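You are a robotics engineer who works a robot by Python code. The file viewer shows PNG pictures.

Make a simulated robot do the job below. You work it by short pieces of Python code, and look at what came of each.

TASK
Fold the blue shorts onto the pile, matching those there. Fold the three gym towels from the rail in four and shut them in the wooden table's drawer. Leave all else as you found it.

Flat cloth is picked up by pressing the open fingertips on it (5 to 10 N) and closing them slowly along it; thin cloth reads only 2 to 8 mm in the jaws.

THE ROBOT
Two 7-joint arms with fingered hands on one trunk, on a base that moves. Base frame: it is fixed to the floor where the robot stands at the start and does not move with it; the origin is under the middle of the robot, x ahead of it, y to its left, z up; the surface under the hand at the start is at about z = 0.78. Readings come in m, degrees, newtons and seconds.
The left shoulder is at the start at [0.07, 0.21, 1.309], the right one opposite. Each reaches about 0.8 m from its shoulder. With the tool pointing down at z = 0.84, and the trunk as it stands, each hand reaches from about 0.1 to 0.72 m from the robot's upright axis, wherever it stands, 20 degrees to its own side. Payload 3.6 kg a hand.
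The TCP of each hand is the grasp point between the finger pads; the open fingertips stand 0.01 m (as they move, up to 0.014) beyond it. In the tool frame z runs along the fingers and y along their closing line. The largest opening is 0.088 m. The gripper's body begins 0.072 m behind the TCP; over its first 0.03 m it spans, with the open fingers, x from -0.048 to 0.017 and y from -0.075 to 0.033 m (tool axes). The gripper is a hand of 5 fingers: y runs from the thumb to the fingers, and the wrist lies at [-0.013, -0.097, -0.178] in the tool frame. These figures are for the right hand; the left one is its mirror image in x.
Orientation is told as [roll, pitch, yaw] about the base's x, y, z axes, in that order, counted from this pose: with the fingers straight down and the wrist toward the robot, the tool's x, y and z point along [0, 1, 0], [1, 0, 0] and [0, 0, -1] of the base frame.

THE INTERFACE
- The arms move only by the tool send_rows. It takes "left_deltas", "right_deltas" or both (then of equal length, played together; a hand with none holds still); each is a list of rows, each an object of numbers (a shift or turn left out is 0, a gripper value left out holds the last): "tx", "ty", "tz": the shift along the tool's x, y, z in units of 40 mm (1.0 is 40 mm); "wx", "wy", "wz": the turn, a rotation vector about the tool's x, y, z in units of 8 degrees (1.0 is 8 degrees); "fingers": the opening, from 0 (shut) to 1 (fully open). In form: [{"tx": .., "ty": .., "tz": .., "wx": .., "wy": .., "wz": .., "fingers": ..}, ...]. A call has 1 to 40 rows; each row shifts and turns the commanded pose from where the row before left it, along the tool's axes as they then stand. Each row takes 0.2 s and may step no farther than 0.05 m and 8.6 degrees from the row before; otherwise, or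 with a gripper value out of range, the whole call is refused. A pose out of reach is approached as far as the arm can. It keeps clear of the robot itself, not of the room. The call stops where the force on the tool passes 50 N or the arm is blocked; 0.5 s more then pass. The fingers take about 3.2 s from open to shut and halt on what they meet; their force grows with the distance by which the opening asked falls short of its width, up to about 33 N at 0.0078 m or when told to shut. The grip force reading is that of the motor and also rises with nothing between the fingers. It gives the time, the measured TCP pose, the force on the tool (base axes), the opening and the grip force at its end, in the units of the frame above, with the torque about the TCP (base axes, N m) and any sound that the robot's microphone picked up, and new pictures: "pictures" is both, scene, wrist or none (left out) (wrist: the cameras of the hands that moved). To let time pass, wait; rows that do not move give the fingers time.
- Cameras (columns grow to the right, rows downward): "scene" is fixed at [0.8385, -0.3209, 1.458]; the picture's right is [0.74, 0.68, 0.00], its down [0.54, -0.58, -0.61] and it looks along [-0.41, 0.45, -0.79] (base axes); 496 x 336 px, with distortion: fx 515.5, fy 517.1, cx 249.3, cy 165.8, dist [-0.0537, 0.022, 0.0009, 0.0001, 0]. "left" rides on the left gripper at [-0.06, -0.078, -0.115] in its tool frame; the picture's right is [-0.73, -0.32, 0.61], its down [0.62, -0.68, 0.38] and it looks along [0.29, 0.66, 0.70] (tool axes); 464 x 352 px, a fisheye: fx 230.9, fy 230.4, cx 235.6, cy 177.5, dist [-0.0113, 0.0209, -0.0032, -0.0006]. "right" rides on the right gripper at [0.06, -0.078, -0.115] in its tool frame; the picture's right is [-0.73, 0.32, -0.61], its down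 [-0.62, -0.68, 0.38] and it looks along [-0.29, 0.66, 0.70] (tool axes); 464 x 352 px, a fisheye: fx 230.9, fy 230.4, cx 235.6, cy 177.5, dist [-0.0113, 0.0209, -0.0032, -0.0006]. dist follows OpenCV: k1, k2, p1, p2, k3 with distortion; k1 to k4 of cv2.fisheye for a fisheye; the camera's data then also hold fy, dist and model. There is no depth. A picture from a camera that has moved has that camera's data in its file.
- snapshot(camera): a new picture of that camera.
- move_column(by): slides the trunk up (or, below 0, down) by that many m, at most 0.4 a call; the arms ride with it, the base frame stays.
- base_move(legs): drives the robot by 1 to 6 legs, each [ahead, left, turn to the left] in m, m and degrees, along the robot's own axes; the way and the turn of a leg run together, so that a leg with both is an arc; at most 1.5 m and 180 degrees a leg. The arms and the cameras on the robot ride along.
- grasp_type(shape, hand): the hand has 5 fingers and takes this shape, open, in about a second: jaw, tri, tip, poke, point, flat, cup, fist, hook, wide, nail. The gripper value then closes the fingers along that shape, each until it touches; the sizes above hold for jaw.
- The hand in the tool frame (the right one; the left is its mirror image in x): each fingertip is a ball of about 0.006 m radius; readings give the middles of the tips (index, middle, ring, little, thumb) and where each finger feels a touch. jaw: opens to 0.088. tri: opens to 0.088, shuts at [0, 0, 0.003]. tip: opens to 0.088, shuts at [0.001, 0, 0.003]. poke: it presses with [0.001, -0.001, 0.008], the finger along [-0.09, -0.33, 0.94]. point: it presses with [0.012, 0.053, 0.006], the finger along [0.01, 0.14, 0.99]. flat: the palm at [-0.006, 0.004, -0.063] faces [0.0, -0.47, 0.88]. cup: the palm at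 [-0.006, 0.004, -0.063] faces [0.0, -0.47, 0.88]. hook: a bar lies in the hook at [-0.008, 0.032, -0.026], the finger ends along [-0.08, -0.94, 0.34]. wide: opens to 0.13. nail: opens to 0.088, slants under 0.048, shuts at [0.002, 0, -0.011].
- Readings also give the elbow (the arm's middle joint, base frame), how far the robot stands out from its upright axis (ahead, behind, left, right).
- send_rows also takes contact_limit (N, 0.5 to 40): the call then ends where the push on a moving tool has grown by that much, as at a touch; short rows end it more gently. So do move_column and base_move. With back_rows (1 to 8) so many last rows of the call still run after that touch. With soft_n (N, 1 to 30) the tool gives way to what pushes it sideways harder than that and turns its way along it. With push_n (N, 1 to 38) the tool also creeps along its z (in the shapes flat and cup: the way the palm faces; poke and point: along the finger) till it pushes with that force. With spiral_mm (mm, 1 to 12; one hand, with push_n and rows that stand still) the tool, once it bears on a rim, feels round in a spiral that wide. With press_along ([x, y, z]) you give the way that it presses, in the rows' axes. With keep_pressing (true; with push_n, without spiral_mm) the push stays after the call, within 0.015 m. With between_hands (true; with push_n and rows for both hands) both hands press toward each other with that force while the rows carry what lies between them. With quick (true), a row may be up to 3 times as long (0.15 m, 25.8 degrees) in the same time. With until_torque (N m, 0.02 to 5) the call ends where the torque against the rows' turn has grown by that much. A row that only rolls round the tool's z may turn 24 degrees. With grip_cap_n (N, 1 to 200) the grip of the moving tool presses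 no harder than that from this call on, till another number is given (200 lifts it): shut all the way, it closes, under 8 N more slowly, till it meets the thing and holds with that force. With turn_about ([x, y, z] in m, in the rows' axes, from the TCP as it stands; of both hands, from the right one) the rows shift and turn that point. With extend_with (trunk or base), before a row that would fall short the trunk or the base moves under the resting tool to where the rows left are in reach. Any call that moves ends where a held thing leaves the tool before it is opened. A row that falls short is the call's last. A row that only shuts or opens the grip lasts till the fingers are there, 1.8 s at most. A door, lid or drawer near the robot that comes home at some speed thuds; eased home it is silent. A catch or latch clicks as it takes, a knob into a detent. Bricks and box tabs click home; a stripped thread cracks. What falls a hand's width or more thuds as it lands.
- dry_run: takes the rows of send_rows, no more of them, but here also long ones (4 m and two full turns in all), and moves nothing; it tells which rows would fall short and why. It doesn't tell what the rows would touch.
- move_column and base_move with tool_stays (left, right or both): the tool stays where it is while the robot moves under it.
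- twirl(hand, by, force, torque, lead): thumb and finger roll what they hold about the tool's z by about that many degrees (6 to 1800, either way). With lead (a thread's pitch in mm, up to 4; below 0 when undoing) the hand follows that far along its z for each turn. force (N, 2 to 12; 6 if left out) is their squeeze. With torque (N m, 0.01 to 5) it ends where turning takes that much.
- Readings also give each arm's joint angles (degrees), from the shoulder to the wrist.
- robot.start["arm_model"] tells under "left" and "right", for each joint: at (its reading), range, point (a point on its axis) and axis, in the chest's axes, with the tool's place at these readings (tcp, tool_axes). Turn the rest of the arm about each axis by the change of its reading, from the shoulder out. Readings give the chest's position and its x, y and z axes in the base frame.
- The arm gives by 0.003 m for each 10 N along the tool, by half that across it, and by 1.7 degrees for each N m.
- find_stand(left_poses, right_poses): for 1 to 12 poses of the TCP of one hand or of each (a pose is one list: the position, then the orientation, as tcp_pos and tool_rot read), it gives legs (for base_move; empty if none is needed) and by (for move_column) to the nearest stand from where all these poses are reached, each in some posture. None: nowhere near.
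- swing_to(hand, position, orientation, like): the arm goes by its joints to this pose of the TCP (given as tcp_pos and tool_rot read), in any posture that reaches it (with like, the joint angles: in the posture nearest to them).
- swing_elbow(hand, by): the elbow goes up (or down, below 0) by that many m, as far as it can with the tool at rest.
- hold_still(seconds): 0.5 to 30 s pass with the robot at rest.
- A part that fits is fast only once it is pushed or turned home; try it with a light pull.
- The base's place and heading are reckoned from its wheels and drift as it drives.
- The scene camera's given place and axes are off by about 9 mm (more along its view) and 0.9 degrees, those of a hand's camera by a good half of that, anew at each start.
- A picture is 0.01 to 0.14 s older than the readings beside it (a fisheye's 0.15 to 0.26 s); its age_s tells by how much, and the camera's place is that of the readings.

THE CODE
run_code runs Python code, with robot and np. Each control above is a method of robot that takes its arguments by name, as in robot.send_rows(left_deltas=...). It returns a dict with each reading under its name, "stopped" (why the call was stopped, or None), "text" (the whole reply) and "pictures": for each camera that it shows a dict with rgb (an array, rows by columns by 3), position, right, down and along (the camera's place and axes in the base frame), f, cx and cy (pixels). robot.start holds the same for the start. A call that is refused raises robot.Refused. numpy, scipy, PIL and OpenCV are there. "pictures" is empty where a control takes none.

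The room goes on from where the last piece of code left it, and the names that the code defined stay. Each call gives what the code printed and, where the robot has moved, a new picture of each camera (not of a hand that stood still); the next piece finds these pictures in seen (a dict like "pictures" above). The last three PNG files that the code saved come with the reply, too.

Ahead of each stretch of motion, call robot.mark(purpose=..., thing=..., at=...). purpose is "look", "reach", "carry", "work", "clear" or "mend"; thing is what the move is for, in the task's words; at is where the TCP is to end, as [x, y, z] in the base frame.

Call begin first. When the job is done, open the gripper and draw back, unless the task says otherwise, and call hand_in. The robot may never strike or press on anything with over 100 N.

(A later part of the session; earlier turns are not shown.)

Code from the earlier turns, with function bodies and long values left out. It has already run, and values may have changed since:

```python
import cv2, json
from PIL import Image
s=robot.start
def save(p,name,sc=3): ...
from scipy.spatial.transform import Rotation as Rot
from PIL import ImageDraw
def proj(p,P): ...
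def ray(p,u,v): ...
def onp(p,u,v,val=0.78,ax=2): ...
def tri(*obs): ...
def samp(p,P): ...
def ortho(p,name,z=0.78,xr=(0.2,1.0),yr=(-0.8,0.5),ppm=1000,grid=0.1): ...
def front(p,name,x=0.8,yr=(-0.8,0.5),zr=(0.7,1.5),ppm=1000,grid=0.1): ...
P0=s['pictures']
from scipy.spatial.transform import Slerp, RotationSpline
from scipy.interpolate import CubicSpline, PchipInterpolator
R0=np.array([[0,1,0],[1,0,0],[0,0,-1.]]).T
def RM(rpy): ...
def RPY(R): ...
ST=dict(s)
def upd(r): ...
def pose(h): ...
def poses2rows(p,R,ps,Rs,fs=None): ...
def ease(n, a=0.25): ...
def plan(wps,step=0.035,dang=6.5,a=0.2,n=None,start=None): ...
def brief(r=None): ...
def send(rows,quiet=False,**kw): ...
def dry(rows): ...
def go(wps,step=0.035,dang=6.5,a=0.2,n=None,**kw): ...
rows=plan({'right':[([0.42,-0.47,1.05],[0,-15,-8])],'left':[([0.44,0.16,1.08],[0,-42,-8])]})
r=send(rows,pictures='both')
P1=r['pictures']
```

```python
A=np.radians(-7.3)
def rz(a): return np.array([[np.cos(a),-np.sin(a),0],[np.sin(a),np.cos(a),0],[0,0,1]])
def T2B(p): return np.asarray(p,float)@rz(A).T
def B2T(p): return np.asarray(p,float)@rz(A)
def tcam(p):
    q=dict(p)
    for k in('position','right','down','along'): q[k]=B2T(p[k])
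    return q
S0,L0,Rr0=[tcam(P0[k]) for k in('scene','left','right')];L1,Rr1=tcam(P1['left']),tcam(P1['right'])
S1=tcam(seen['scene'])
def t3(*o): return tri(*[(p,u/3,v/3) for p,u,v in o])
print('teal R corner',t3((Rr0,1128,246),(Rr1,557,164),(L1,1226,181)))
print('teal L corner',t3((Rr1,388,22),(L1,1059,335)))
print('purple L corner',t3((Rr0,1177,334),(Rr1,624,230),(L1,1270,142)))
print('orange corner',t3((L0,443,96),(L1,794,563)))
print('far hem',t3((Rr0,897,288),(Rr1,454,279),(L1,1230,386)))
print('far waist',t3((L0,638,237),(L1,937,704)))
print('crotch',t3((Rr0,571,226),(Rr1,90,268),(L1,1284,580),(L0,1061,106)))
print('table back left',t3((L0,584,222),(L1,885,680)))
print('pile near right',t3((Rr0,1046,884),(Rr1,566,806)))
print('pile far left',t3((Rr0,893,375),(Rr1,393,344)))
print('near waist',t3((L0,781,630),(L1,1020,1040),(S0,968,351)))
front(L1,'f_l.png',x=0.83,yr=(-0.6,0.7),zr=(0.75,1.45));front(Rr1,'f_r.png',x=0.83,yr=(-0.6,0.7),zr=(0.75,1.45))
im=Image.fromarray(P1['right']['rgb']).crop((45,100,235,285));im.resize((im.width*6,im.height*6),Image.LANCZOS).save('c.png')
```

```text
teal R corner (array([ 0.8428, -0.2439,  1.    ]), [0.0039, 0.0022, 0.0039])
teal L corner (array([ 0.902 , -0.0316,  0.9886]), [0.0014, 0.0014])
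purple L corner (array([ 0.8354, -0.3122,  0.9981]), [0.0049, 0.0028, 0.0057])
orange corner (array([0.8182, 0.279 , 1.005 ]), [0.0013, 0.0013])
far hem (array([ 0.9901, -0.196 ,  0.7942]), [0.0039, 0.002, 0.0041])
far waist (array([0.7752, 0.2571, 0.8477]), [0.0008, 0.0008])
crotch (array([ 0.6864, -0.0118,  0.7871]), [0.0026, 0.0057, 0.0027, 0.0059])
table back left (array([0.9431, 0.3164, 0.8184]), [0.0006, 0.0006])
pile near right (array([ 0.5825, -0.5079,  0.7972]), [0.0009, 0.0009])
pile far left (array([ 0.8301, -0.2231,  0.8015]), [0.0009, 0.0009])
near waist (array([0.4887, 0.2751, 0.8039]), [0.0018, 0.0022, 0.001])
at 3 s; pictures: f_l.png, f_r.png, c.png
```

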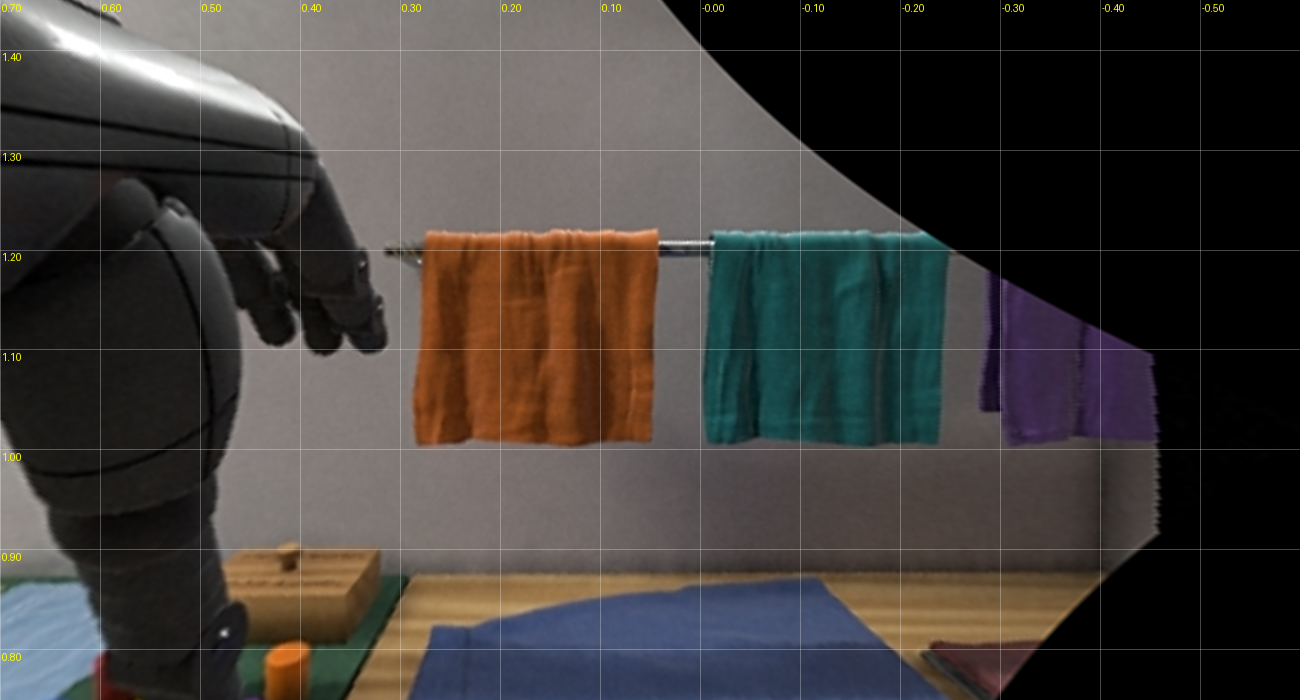

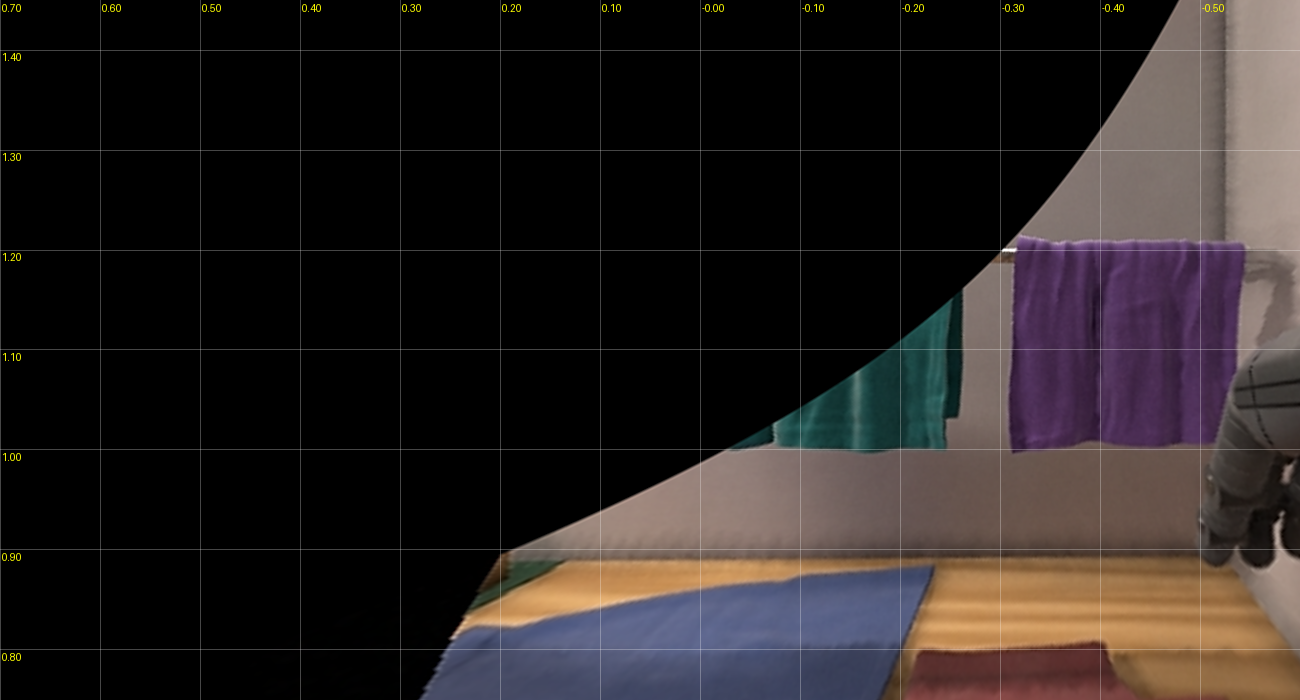

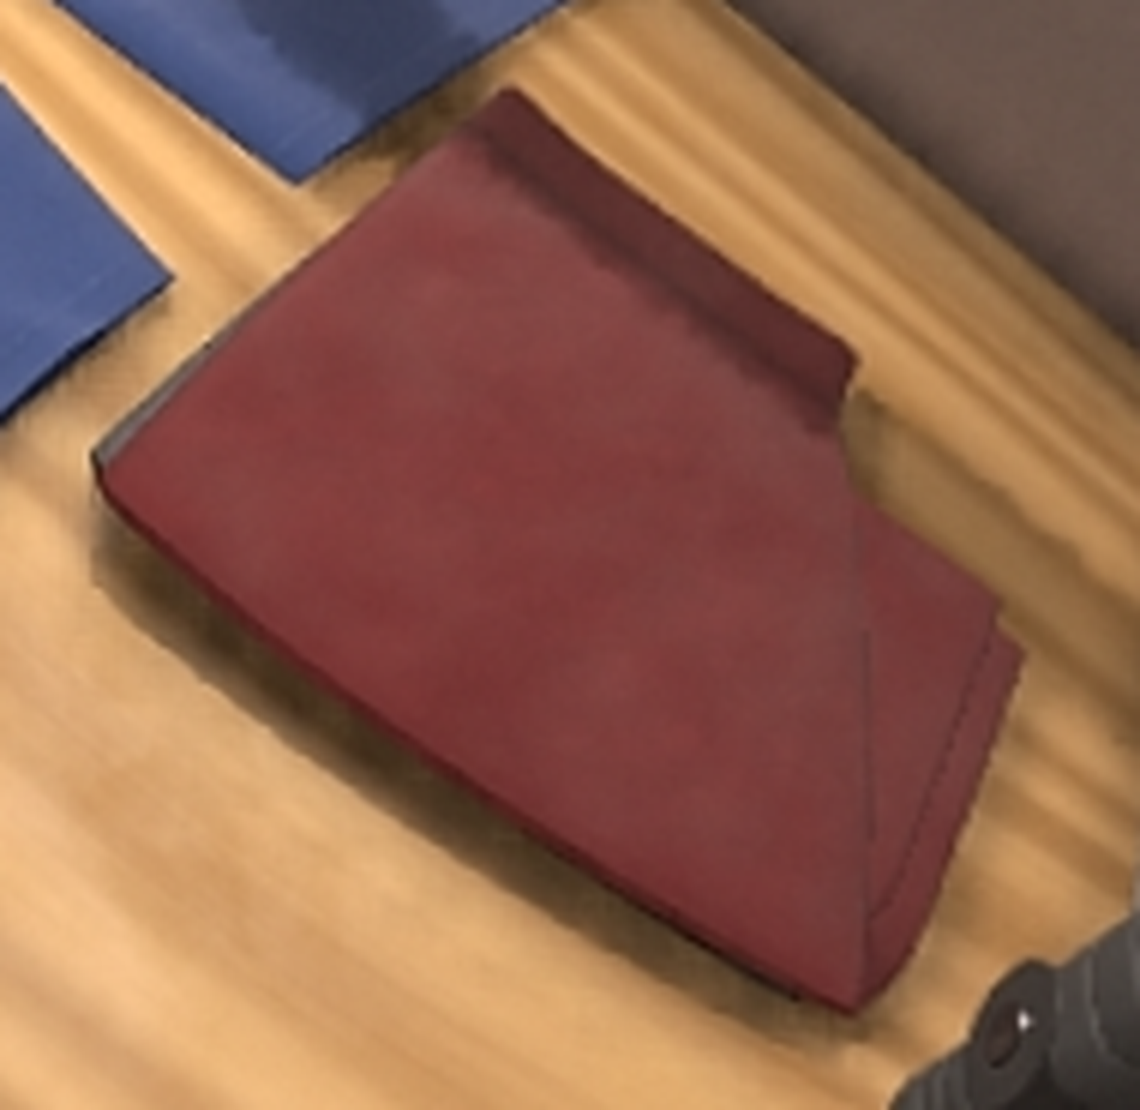

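```python
print(ST['stands out'],ST['chest axes'])
AM=s['arm_model']
def fk(h,q):
    m=AM[h];R=np.eye(3);t=np.zeros(3);pts=[]
    for i in range(7):
        a=np.array(m['axis'][i]);a=a/np.linalg.norm(a);c=np.array(m['point'][i])
        pts.append(R@c+t)
        Q=Rot.from_rotvec(a*np.radians(q[i]-m['at'][i])).as_matrix()
        t=t+R@(c-Q@c);R=R@Q
    return R@np.array(m['tcp'])+t,R@np.array(m['tool_axes']).T,np.array(pts)
for h in('left','right'):
    p,R,pts=fk(h,ST[h+'_joint angles']);print(p+ST['chest position'],RPY(R),pts[3]+ST['chest position'])
save(seen['scene'],'s.png')
ortho(S1,'o1.png',z=0.787,xr=(0.25,1.05),yr=(-0.65,0.45),ppm=1200)
ortho(Rr1,'o2.png',z=0.787,xr=(0.25,1.05),yr=(-0.65,0.45),ppm=1200)
```

```text
[0.49, 0.27, 0.54, 0.57] [[1.0, 0.0, -0.0013], [0.0, 1.0, 0.0005], [0.0013, -0.0005, 1.0]]
[0.43702186 0.15999395 1.08197534] [  0.30165234 -42.14803089  -8.15432963] [0.16255448 0.47577957 1.18521743]
[ 0.41701961 -0.46898474  1.05227699] [  0.09730046 -15.05661621  -8.08879049] [ 0.07898325 -0.50179242  1.41075133]
at 3 s; pictures: s.png, o1.png, o2.png
```

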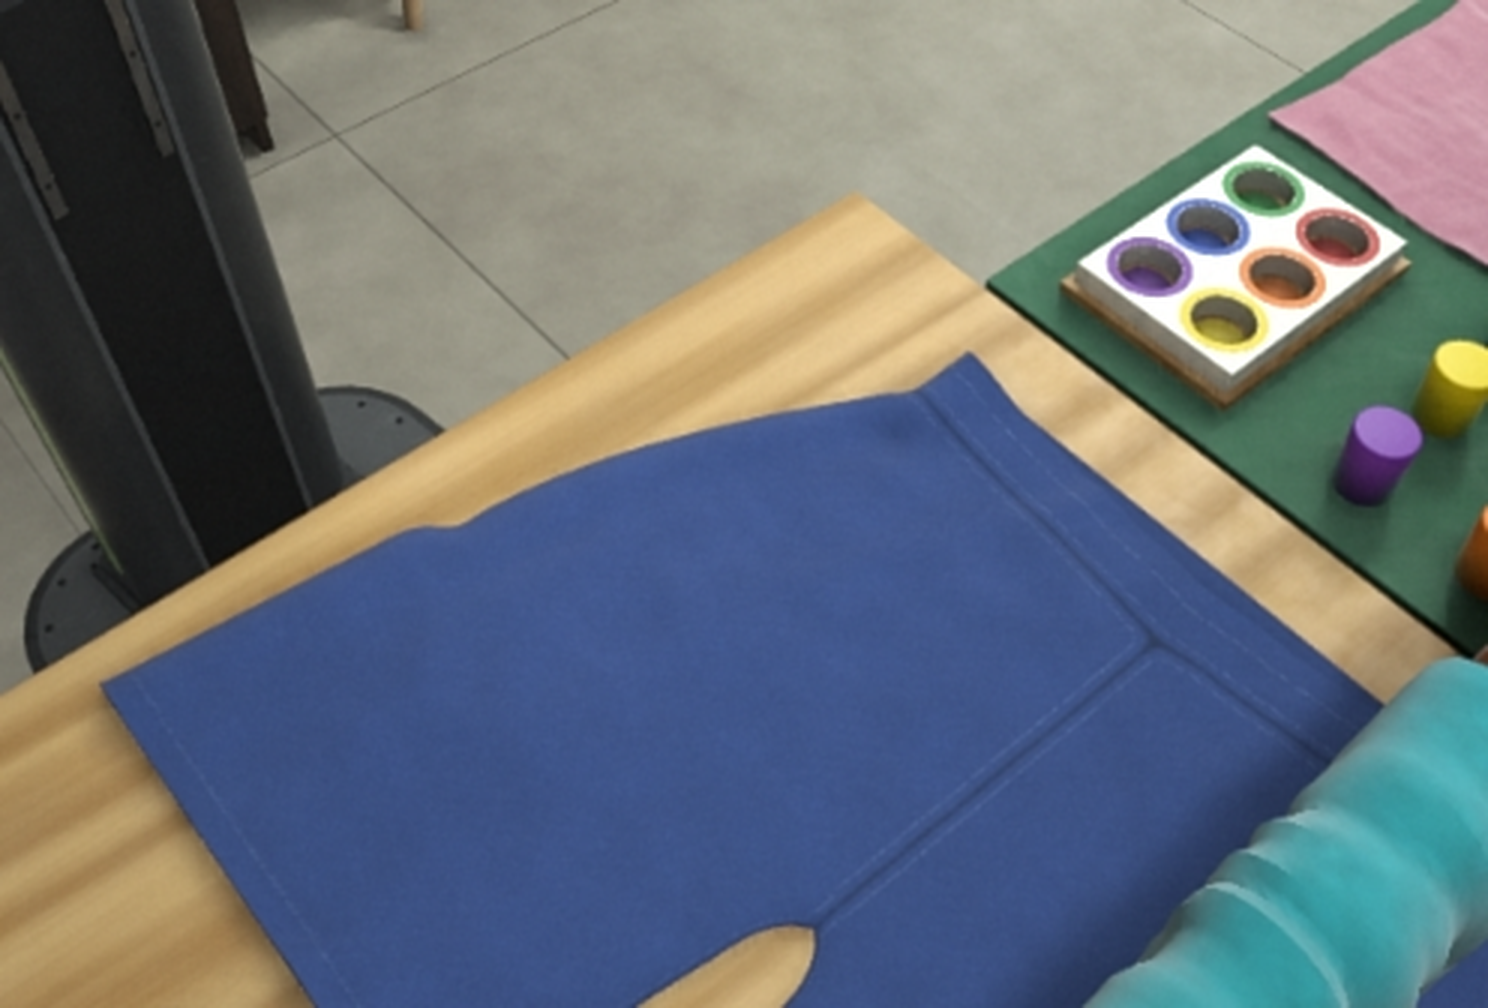

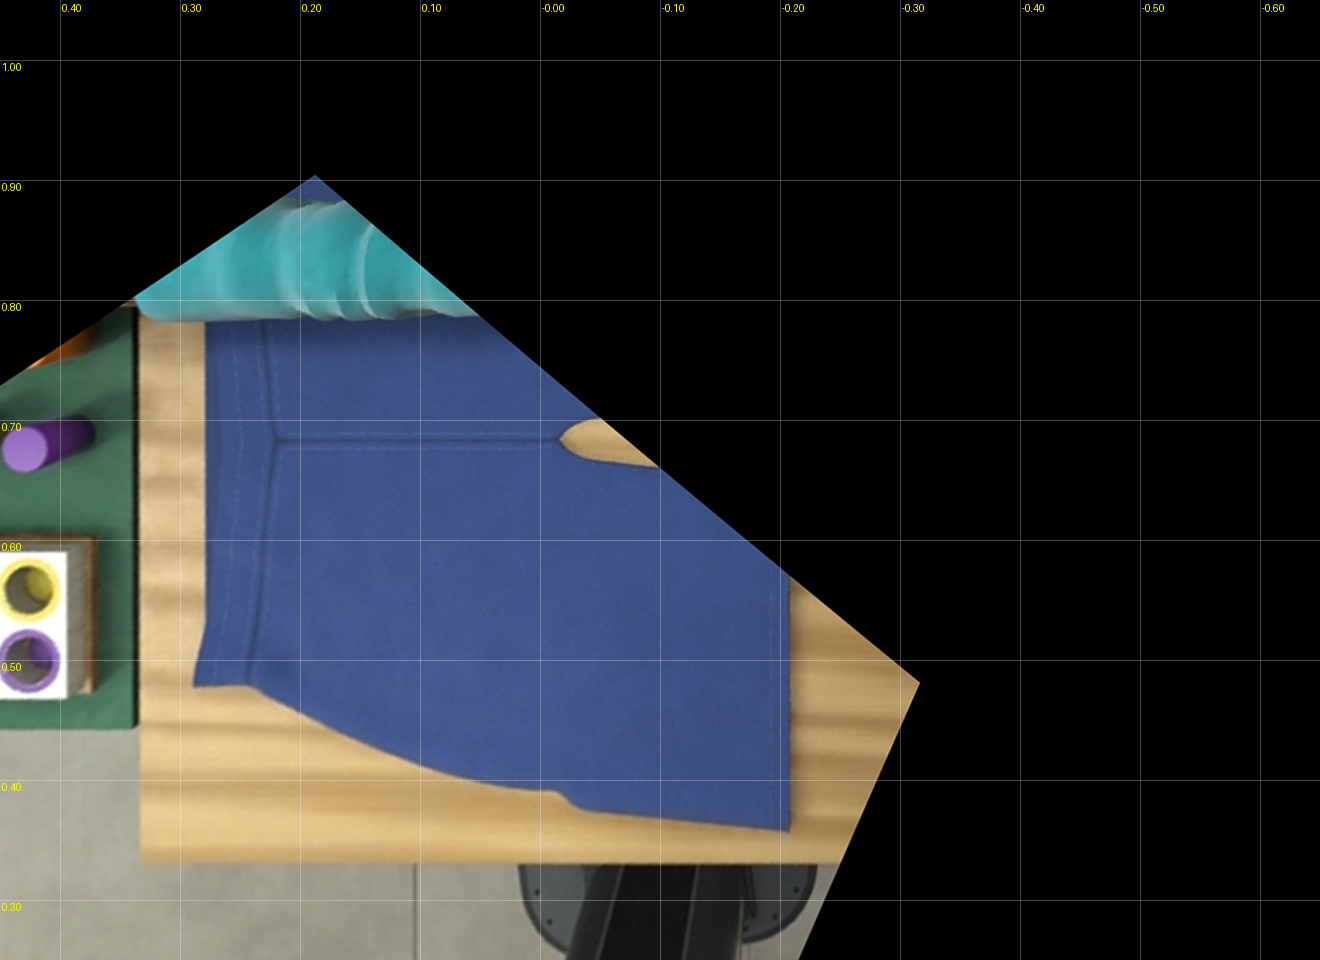

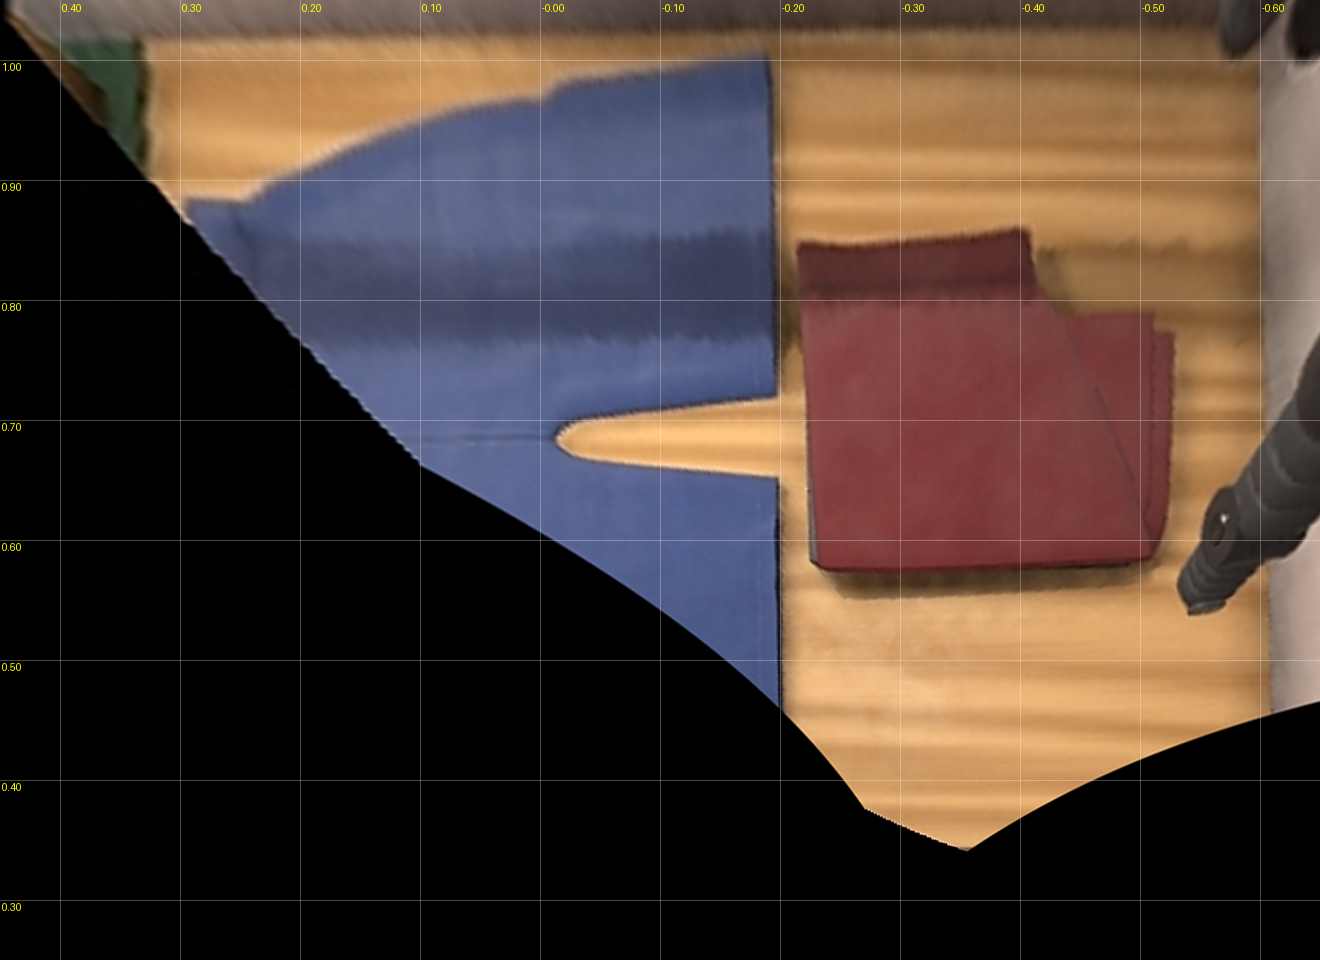

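```python
from scipy.optimize import least_squares
def RT(rpy): return rz(A)@RM(rpy)     # orientation given in table frame -> base frame
def ikall(h,pT,rpyT,base=(0,0,7.3),cz=1.309,n=24,seed=0):
    """base: (u,v,heading) in table frame"""
    Rb=rz(np.radians(base[2]));p=Rb.T@(np.array(pT)-[base[0],base[1],cz]);R=Rb.T@RM(rpyT)
    lo,hi=np.array(AM[h]['range']).T;rng=np.random.default_rng(seed);out=[]
    def f(q):
        a,B,_=fk(h,q);return np.r_[(a-p)*5,Rot.from_matrix(B@R.T).as_rotvec()]
    for i in range(n):
        q0=np.clip(np.array(AM[h]['at'])+rng.normal(0,1,7)*[40,30,40,30,60,30,70],lo+4,hi-4)
        r=least_squares(f,q0,bounds=(lo+2,hi-2),max_nfev=40)
        if r.cost<1e-6:
            el=Rb@fk(h,r.x)[2][3]+[base[0],base[1],cz];out.append((r.x.round(0),el.round(2),np.minimum(r.x-lo,hi-r.x).min()))
    out.sort(key=lambda o:-o[2]);return out
def ikshow(h,pT,rpy,base=(0,0,7.3),cz=1.309,n=10):
    o=ikall(h,pT,rpy,base,cz,n);print(h,pT,rpy,base,cz,len(o),o[0] if o else None)
import time;t0=time.time()
for b in[(0,0,7.3),(0.12,0,0),(0.12,-0.05,20)]:
    for yaw in(90,70): ikshow('left',[0.44,0.03,0.795],[0,0,yaw],b)
    ikshow('right',[0.68,0.03,0.795],[0,0,90],b)
    ikshow('left',[0.685,0.245,0.795],[0,0,0],b);ikshow('right',[0.685,-0.165,0.795],[0,0,0],b)
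print(time.time()-t0)
# column front
for (a,b) in[((205,565),(310,505)),((62,218),(167,155))]:
    for x in(-0.2,-0.15,-0.1,-0.05,0): print(x,onp(P0['scene'],a[0]/3,a[1]/3,x,0).round(3),onp(P0['scene'],b[0]/3,b[1]/3,x,0).round(3))
```

```text
left [0.44, 0.03, 0.795] [0, 0, 90] (0, 0, 7.3) 1.309 0 None
left [0.44, 0.03, 0.795] [0, 0, 70] (0, 0, 7.3) 1.309 5 (array([  66.,  -18., -136.,   53.,   70.,  -78.,  153.]), array([0.3 , 0.14, 1.17]), np.float64(2.547107537460434))
right [0.68, 0.03, 0.795] [0, 0, 90] (0, 0, 7.3) 1.309 0 None
left [0.685, 0.245, 0.795] [0, 0, 0] (0, 0, 7.3) 1.309 0 None
right [0.685, -0.165, 0.795] [0, 0, 0] (0, 0, 7.3) 1.309 1 (array([ 55.,  14., -88.,  21.,  58., -22.,  36.]), array([ 0.35, -0.21,  1.14]), np.float64(19.004136300446742))
left [0.44, 0.03, 0.795] [0, 0, 90] (0.12, 0, 0) 1.309 1 (array([  71.,  -13., -141.,   79.,   85.,  -79., -168.]), array([0.46, 0.13, 1.19]), np.float64(2.2021122127132173))
left [0.44, 0.03, 0.795] [0, 0, 70] (0.12, 0, 0) 1.309 0 None
right [0.68, 0.03, 0.795] [0, 0, 90] (0.12, 0, 0) 1.309 0 None
left [0.685, 0.245, 0.795] [0, 0, 0] (0.12, 0, 0) 1.309 5 (array([ 48.,  39., -87.,  69.,  24., -33.,  67.]), array([0.38, 0.38, 1.14]), np.float64(47.63507380387095))
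right [0.685, -0.165, 0.795] [0, 0, 0] (0.12, 0, 0) 1.309 4 (array([ 51.,  30., -93.,  70.,  20., -41.,  77.]), array([ 0.41, -0.34,  1.13]), np.float64(40.317542928599636))
left [0.44, 0.03, 0.795] [0, 0, 90] (0.12, -0.05, 20) 1.309 0 None
left [0.44, 0.03, 0.795] [0, 0, 70] (0.12, -0.05, 20) 1.309 0 None
right [0.68, 0.03, 0.795] [0, 0, 90] (0.12, -0.05, 20) 1.309 7 (array([ 54.,  22., -90.,  46., 117., -36., -73.]), array([ 0.51, -0.23,  1.14]), np.float64(43.57566517699952))
left [0.685, 0.245, 0.795] [0, 0, 0] (0.12, -0.05, 20) 1.309 3 (array([ 57.,   8., -97.,  33.,  63., -21.,  24.]), array([0.35, 0.27, 1.14]), np.float64(31.06421249539991))
right [0.685, -0.165, 0.795] [0, 0, 0] (0.12, -0.05, 20) 1.309 3 (array([ 18.,  43., -49.,  86.,   8., -52.,  71.]), array([ 0.41, -0.38,  1.09]), np.float64(28.785341803289576))
13.31142807006836
-0.2 [-0.2   -0.028  0.146] [-0.2    0.102  0.122]
-0.15 [-0.15  -0.043  0.209] [-0.15   0.082  0.187]
-0.1 [-0.1   -0.057  0.272] [-0.1    0.061  0.251]
-0.05 [-0.05  -0.071  0.335] [-0.05   0.041  0.315]
0 [-0.    -0.085  0.398] [0.    0.021 0.38 ]
-0.2 [-0.2   -0.012  0.615] [-0.2    0.089  0.617]
-0.15 [-0.15  -0.027  0.656] [-0.15   0.07   0.657]
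-0.1 [-0.1   -0.042  0.696] [-0.1    0.05   0.698]
-0.05 [-0.05  -0.057  0.737] [-0.05   0.03   0.738]
0 [ 0.    -0.072  0.778] [0.    0.01  0.779]
at 3 s; pictures: none, as the robot has not moved
```

```python
def baseT():
    x,y,hd=ST['robot x, y, heading'];p=B2T([x,y,0]);return np.array([p[0],p[1],hd-np.degrees(A)])
def leg_to(u,v,hd,frm=None):
    b=baseT() if frm is None else np.array(frm);d=(rz(np.radians(b[2])).T@np.array([u-b[0],v-b[1],0]))[:2];th=np.radians(hd-b[2])
    if abs(th)>1e-4:
        V=np.array([[np.sin(th),-(1-np.cos(th))],[1-np.cos(th),np.sin(th)]])/th;d=np.linalg.solve(V,d)
    return [float(d[0]),float(d[1]),float(hd-b[2])]
def poseT(h):
    p,R=pose(h);return B2T(p),RPY(rz(A).T@R)
def briefT():
    print('  T base',baseT().round(3),'out',ST['stands out'])
    for h in('left','right'):
        p,o=poseT(h);print('  T',h,p.round(4),o.round(1),'elbow',B2T(ST[h+'_elbow']).round(3))
def W(p,o=None,f=None): return (None if p is None else T2B(p),None if o is None else (rz(A)@np.array(o) if np.shape(o)==(3,3) else RT(o)),f)
def mark(purpose,thing,pT): robot.mark(purpose=purpose,thing=thing,at=[round(float(a),3) for a in T2B(pT)])
mark('reach','the blue shorts',[0.685,-0.165,0.85])
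r=upd(robot.base_move(legs=[leg_to(0.12,0.02,0)]));brief(r);briefT()
rows=plan({'left':[W([0.685,0.245,0.85],[0,0,0])],'right':[W([0.685,-0.165,0.85],[0,0,0])]})
print(len(rows['left_deltas']));dry(rows)
```

```text
t 5.5 stopped: None base [0.1178, 0.0031, -7.3] chest z 1.3091
  left [0.5721, 0.1034, 1.0806] [0.0, -42.1, -15.3] F [-0.9, 2.3, 1.0] w 0.0878 gf 0.0 J [33.8, 65.0, -74.6, 143.7, -32.1, -68.5, 89.5] el [0.34, 0.453, 1.185]
  right [0.4714, -0.5179, 1.0508] [0.1, -14.9, -15.5] F [0.4, 0.0, -0.6] w 0.0878 gf 0.0 J [5.4, 113.0, -48.0, 121.3, -12.6, -22.1, 122.6] el [0.132, -0.506, 1.411]
  T base [0.116 0.018 0.   ] out [0.49, 0.27, 0.54, 0.57]
  T left [0.5543 0.1753 1.0806] [  0.  -42.1  -8. ] elbow [0.28  0.493 1.185]
  T right [ 0.5334 -0.4538  1.0508] [  0.1 -14.9  -8.2] elbow [ 0.195 -0.485  1.411]
13
every row is in reach
left fingertips at the last pose, as now bent (base frame): [[0.759, 0.144, 0.848], [0.762, 0.158, 0.847], [0.764, 0.172, 0.85], [0.763, 0.185, 0.866], [0.662, 0.162, 0.849]]
right fingertips at the last pose, as now bent (base frame): [[0.708, -0.253, 0.847], [0.707, -0.267, 0.846], [0.706, -0.281, 0.849], [0.702, -0.293, 0.865], [0.609, -0.245, 0.848]]
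at 6 s; pictures: scene, right, left
```

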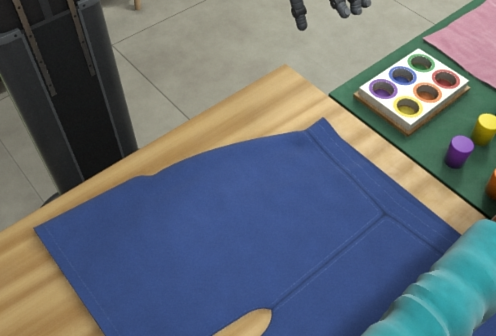

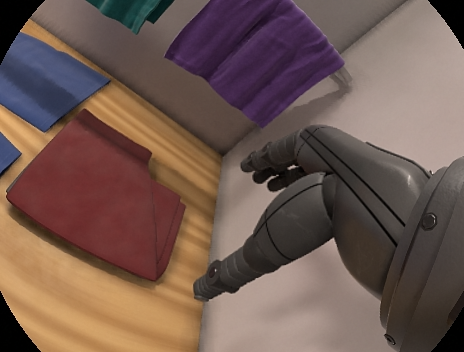

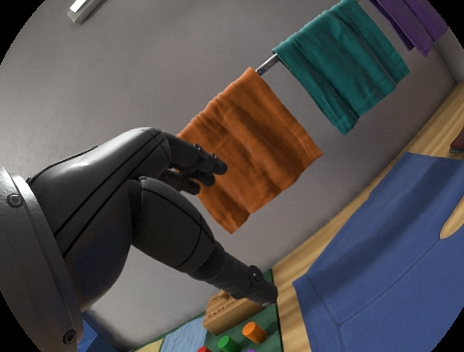

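```python
P2={k:dict(v) for k,v in seen.items()};L2,Rr2=tcam(P2['left']),tcam(P2['right'])
mark('reach','the blue shorts',[0.685,-0.165,0.84])
r=go({'left':[W([0.685,0.245,0.84],[0,0,0])],'right':[W([0.685,-0.165,0.84],[0,0,0])]},pictures='both');briefT()
P3=r['pictures'];L3,Rr3,S3=[tcam(P3[k]) for k in('left','right','scene')]
def tipsT(h):
    p,R=pose(h);return B2T(p+np.array(ST[h+'_fingertips'])@R.T)
def overlay(p,name,pts,sc=3,col=(255,0,0)):
    im=Image.fromarray(np.asarray(p['rgb']).astype(np.uint8));im=im.resize((im.width*sc,im.height*sc),Image.LANCZOS);d=ImageDraw.Draw(im)
    for P in pts:
        u,v,ok=proj(p,np.array(P,float))
        if ok: u=(u+0.5)*sc;v=(v+0.5)*sc;d.ellipse([u-3,v-3,u+3,v+3],outline=col)
    im.save(name)
tp=np.r_[tipsT('left'),tipsT('right')];dn=tp.copy();dn[:,2]=0.785
overlay(S3,'s.png',tp);overlay(Rr3,'r.png',np.r_[tp,dn]);overlay(L3,'l.png',np.r_[tp,dn])
```

```text
t 9.9 stopped: None base [0.1178, 0.0031, -7.3] chest z 1.3088
  left [0.7108, 0.1554, 0.8396] [-0.4, -0.1, -7.4] F [-0.2, -0.2, 0.2] w 0.0878 gf 0.0 J [49.4, 42.6, -82.7, 80.4, 25.9, -41.9, 64.9] el [0.425, 0.361, 1.152]
  right [0.6593, -0.252, 0.8388] [-0.3, -0.1, -7.3] F [-0.1, -0.4, 0.3] w 0.0878 gf 0.1 J [26.2, 26.2, -42.1, 80.2, 13.6, -54.8, 39.1] el [0.288, -0.352, 1.064]
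  | left joints allow a turn about the tool's z of: [30.0, -110.0]
  | right joints allow a turn about the tool's z of: [60.0, -90.0]
  T base [0.116 0.018 0.   ] out [0.63, 0.27, 0.47, 0.41]
  T left [0.6853 0.2445 0.8396] [-0.4 -0.1 -0.1] elbow [0.376 0.412 1.152]
  T right [ 0.686  -0.1662  0.8388] [-0.3 -0.1  0. ] elbow [ 0.33  -0.313  1.064]
at 10 s; pictures: scene, right, left, s.png, r.png, l.png
```

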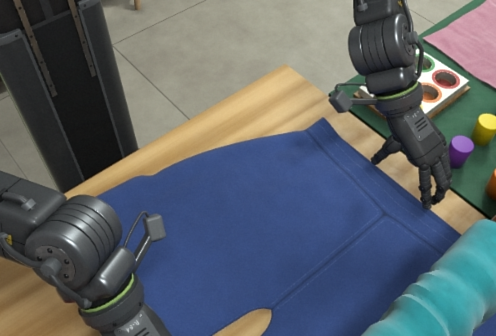

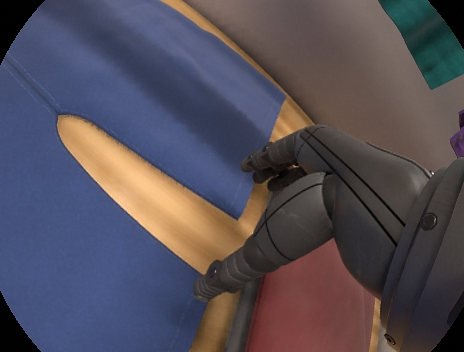

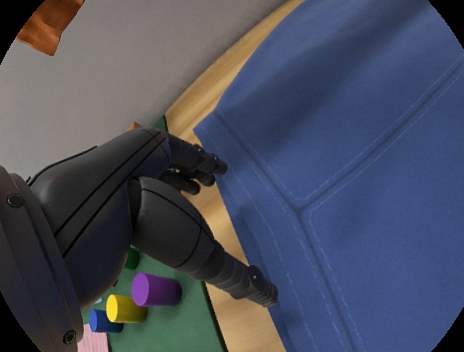

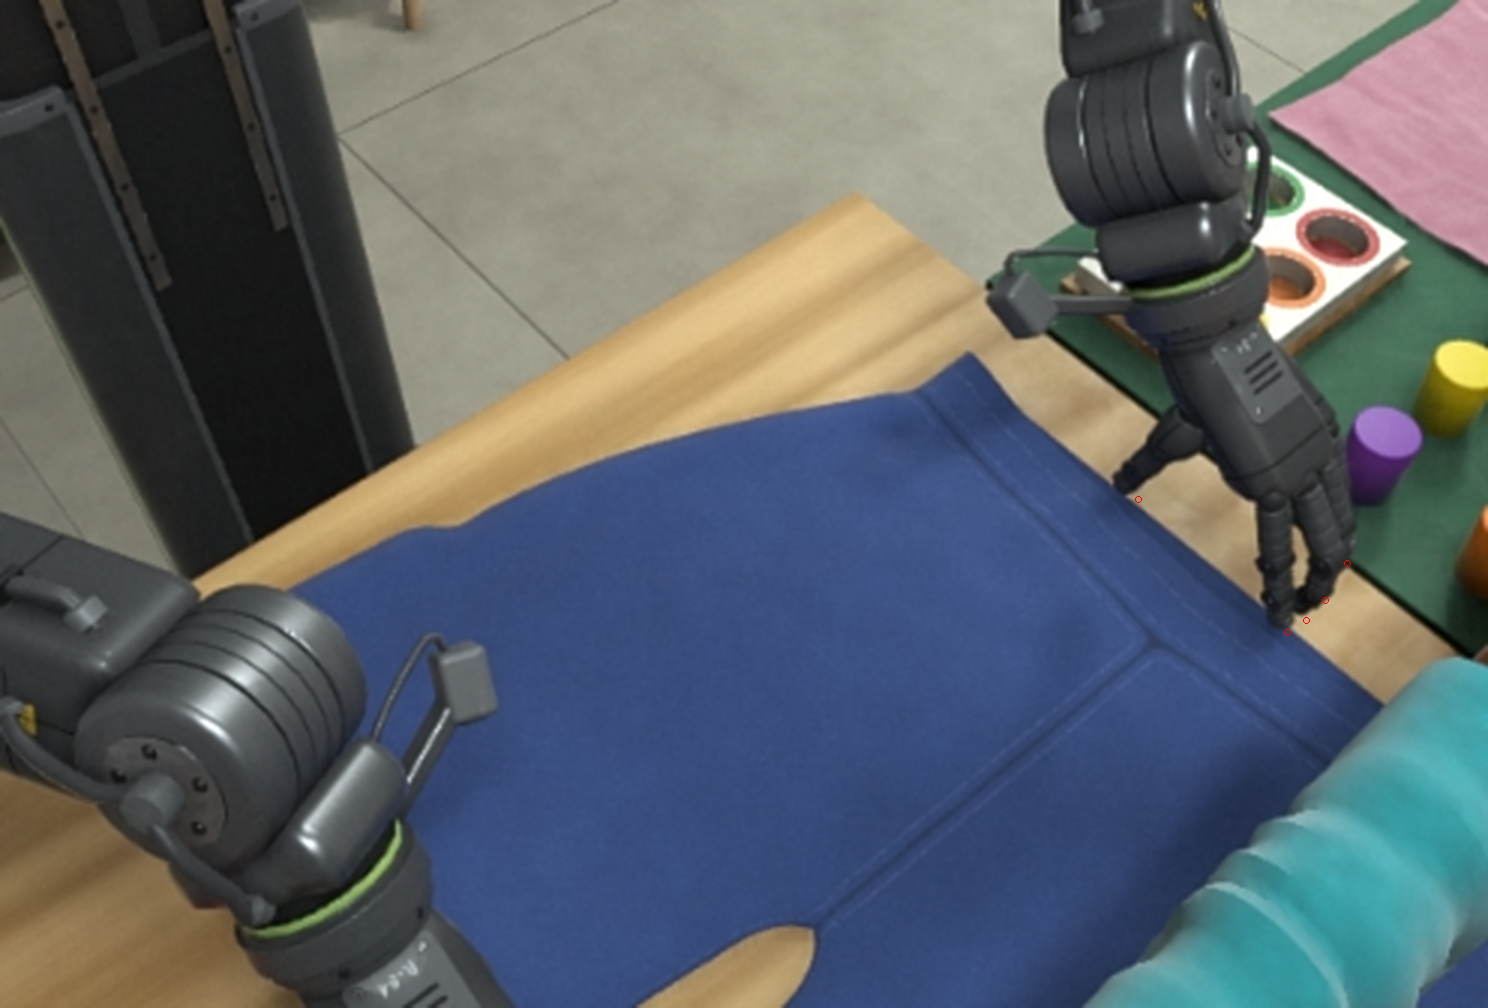

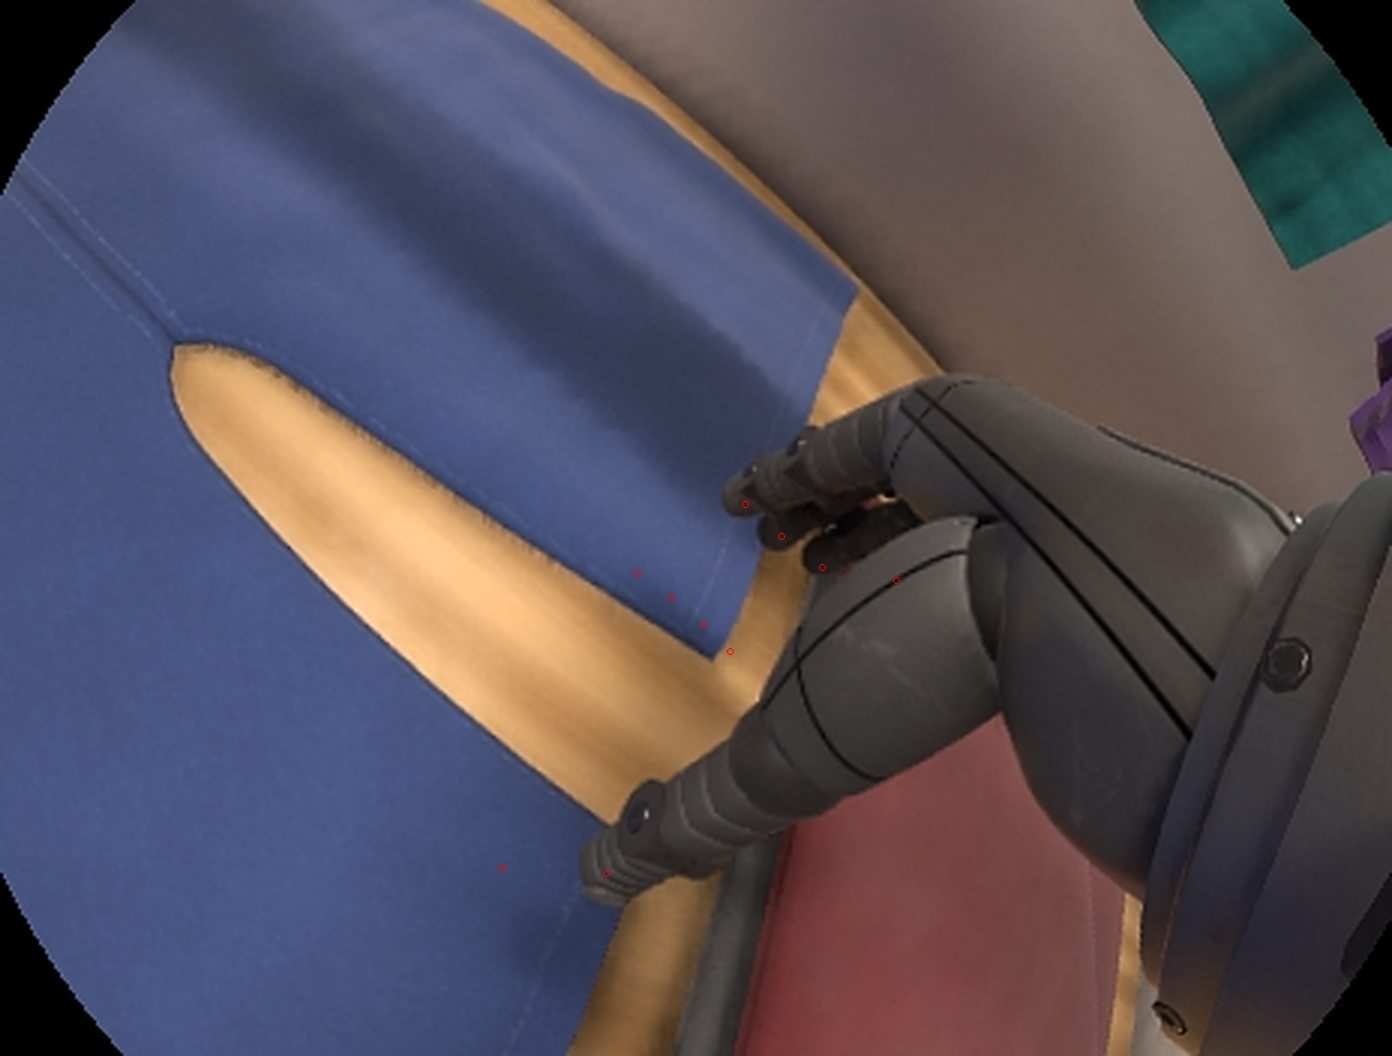

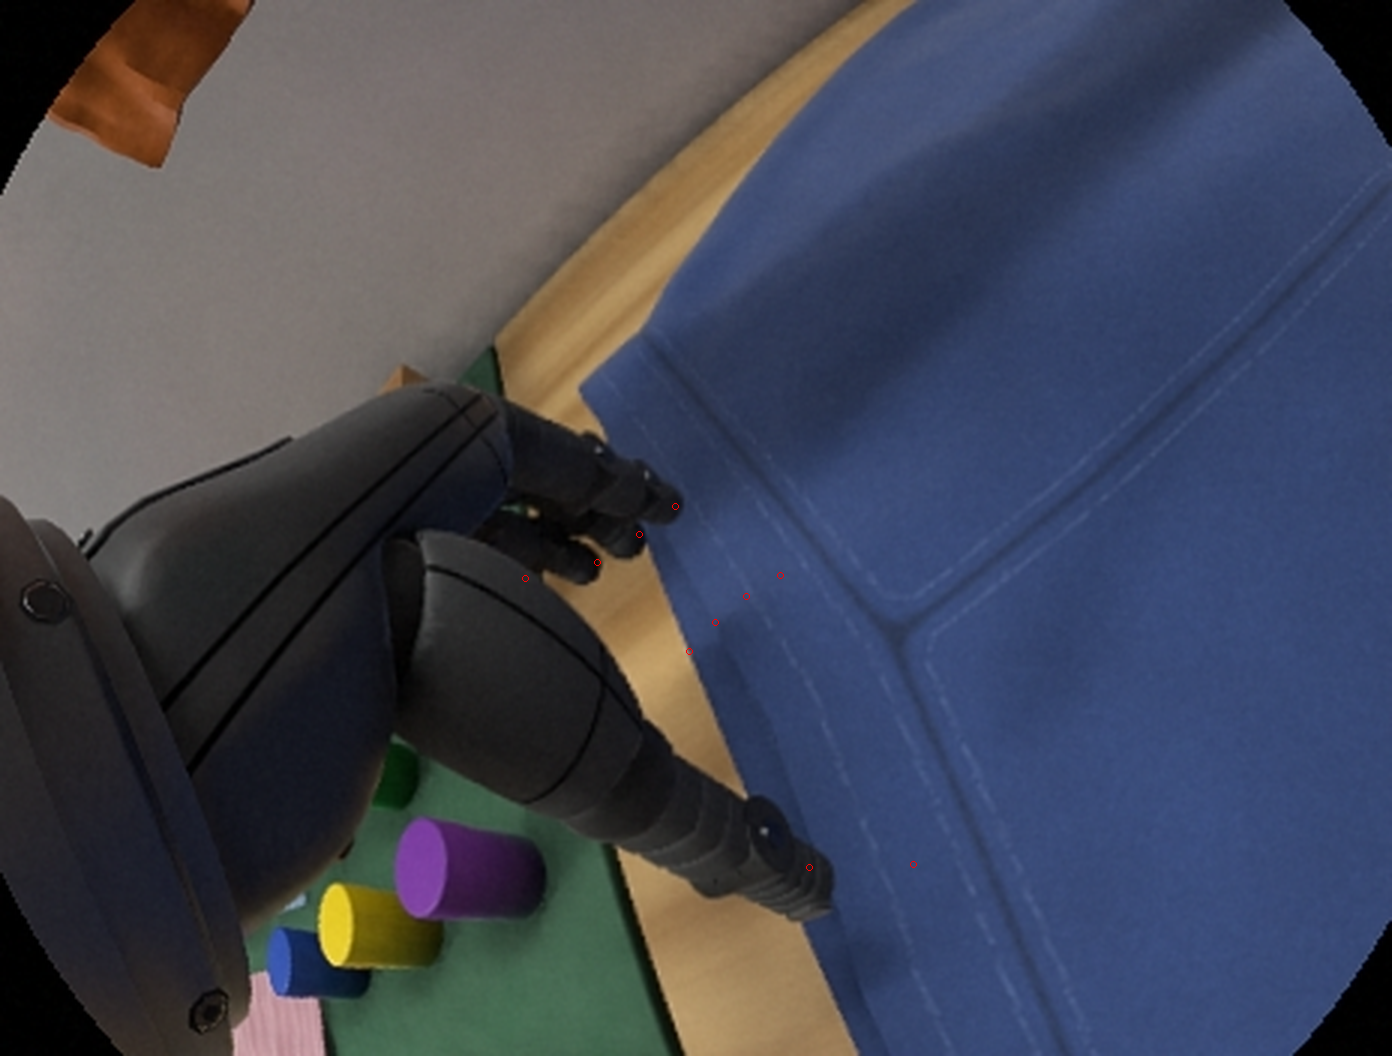

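```python
def corr(p,c):
    M=np.array([p['right'],p['down'],p['along']],float).T
    U,_,Vt=np.linalg.svd(M);M=U@Vt
    q=dict(p);q['position']=np.asarray(p['position'])+M@c[:3];M2=M@Rot.from_rotvec(c[3:]).as_matrix()
    q['right'],q['down'],q['along']=M2.T;return q
IM=dict(S=(S0,'scene',0),R0=(Rr0,'right',0),L0=(L0,'left',0),R1=(Rr1,'right',0),L1=(L1,'left',0),R3=(Rr3,'right',1),L3=(L3,'left',1))
OB={'crotch':dict(S=(817,931),R0=(571,226),L0=(1061,106),R1=(90,268),L1=(1284,580),R3=(175,346)),
'waistc':dict(S=(1152,643),R0=(352,8),L0=(768,313),L1=(1042,778),L3=(897,635)),
'farhem':dict(R0=(897,288),R1=(454,279),L1=(1230,386),R3=(860,291)),
'farin':dict(R1=(286,392),R3=(714,660)),'nearhem':dict(S=(101,684),R0=(474,974)),
'tFL':dict(S=(858,193),L0=(787,1000)),'nearw':dict(S=(968,351),L0=(781,630),L1=(1020,1040)),
'farw':dict(L0=(638,237),L1=(937,704),L3=(580,388)),'tBL':dict(L0=(584,222),L1=(885,680),L3=(497,345)),
'orange':dict(L0=(443,96),L1=(794,563),L3=(161,167)),'tealR':dict(R0=(1128,246),R1=(557,164),L1=(1226,181),R3=(1295,270)),
'purpL':dict(R0=(1177,334),R1=(624,230),L1=(1270,142),R3=(1350,421)),'cyl':dict(S=(1386,433),L3=(422,868))}
def tips_at(st,h): return B2T(np.array(st[h+'_tcp_pos'])+np.array(st[h+'_fingertips'])@RM(st[h+'_tool_rot']).T)
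tl0,tr0=tips_at(s,'left'),tips_at(s,'right');tl3=tipsT('left')
KN=[('S',tl0[4],(757,87),0),('S',tl0[0],(897,177),0),('S',tr0[0],(258,686),0),('S',tl3[4],(1125,484),1),('S',tl3[0],(1280,620),1),
('R0',tr0[0],(738,497),0),('R0',tr0[1],(777,532),0),('R0',tr0[2],(820,555),0),('L0',tl0[0],(664,503),0),('L0',tl0[1],(626,540),0),('L0',tl0[2],(582,565),0)]
names=list(OB);X0=np.array([tri(*[(IM[k][0],u/3-.5,v/3-.5) for k,(u,v) in OB[n].items()])[0] for n in names])
ci={'scene':0,'right':1,'left':2}
def res(x):
    C=x[:18].reshape(3,6);dr=np.r_[x[18:20],0];X=x[20:].reshape(-1,3);out=[]
    cams={k:corr(p,C[ci[c]]) for k,(p,c,m) in IM.items()}
    for n,P in zip(names,X):
        for k,(u,v) in OB[n].items():
            a,b,_=proj(cams[k],P-dr*IM[k][2]);out+=[(a-(u/3-.5))/0.7,(b-(v/3-.5))/0.7]
    for k,P,(u,v),m in KN:
        a,b,_=proj(cams[k],P+dr*m);w=1.5 if k=='S' else 2.5;out+=[(a-(u/3-.5))/w,(b-(v/3-.5))/w]
    out+=list(C[0]/[.006,.006,.009,.012,.012,.012])+list((C[1:]/[.004,.004,.005,.007,.007,.007]).ravel())+list(x[18:20]/0.003)
    return np.array(out)
so=least_squares(res,np.r_[np.zeros(20),X0.ravel()]);print(so.cost,np.abs(so.fun).max())
CAL={c:so.x[:18].reshape(3,6)[i] for c,i in ci.items()};print(CAL,so.x[18:20])
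for n,P in zip(names,so.x[20:].reshape(-1,3)): print(n,P.round(4))
def cam(P,k): return corr(tcam(P[k]),CAL[k])
ortho(cam(P3,'right'),'o1.png',z=0.785,xr=(0.55,0.85),yr=(-0.3,0.05),ppm=2500,grid=0.05)
ortho(cam(P3,'left'),'o2.png',z=0.785,xr=(0.55,0.85),yr=(0.05,0.4),ppm=2500,grid=0.05)
ortho(cam(P2,'right'),'o3.png',z=0.80,xr=(0.5,0.95),yr=(-0.65,-0.15),ppm=2000,grid=0.05)
```

```text
18.185431763173426 2.0704133581540014
{'scene': array([ 0.00272078,  0.00088129,  0.0116534 , -0.00912674,  0.00761684,
        0.00097985]), 'right': array([-0.00063266,  0.00094187, -0.00151652, -0.00385517,  0.00830906,
        0.00797081]), 'left': array([ 0.00267416, -0.00036342,  0.00432749, -0.00228971,  0.00169252,
        0.00762408])} [0.00058829 0.00062813]
crotch [ 0.6926 -0.0114  0.7832]
waistc [0.6916 0.2166 0.7874]
farhem [ 1.0001 -0.1994  0.7918]
farin [ 0.7271 -0.1992  0.7848]
nearhem [ 0.3751 -0.1992  0.7902]
tFL [0.3437 0.3376 0.7757]
nearw [0.4964 0.2785 0.794 ]
farw [0.8929 0.2803 0.7874]
tBL [1.0429 0.3393 0.7747]
orange [0.8513 0.2845 0.9971]
tealR [ 0.8474 -0.2476  0.9987]
purpL [ 0.8405 -0.3164  0.9961]
cyl [0.6971 0.3856 0.8249]
at 10 s; pictures: o1.png, o2.png, o3.png
```

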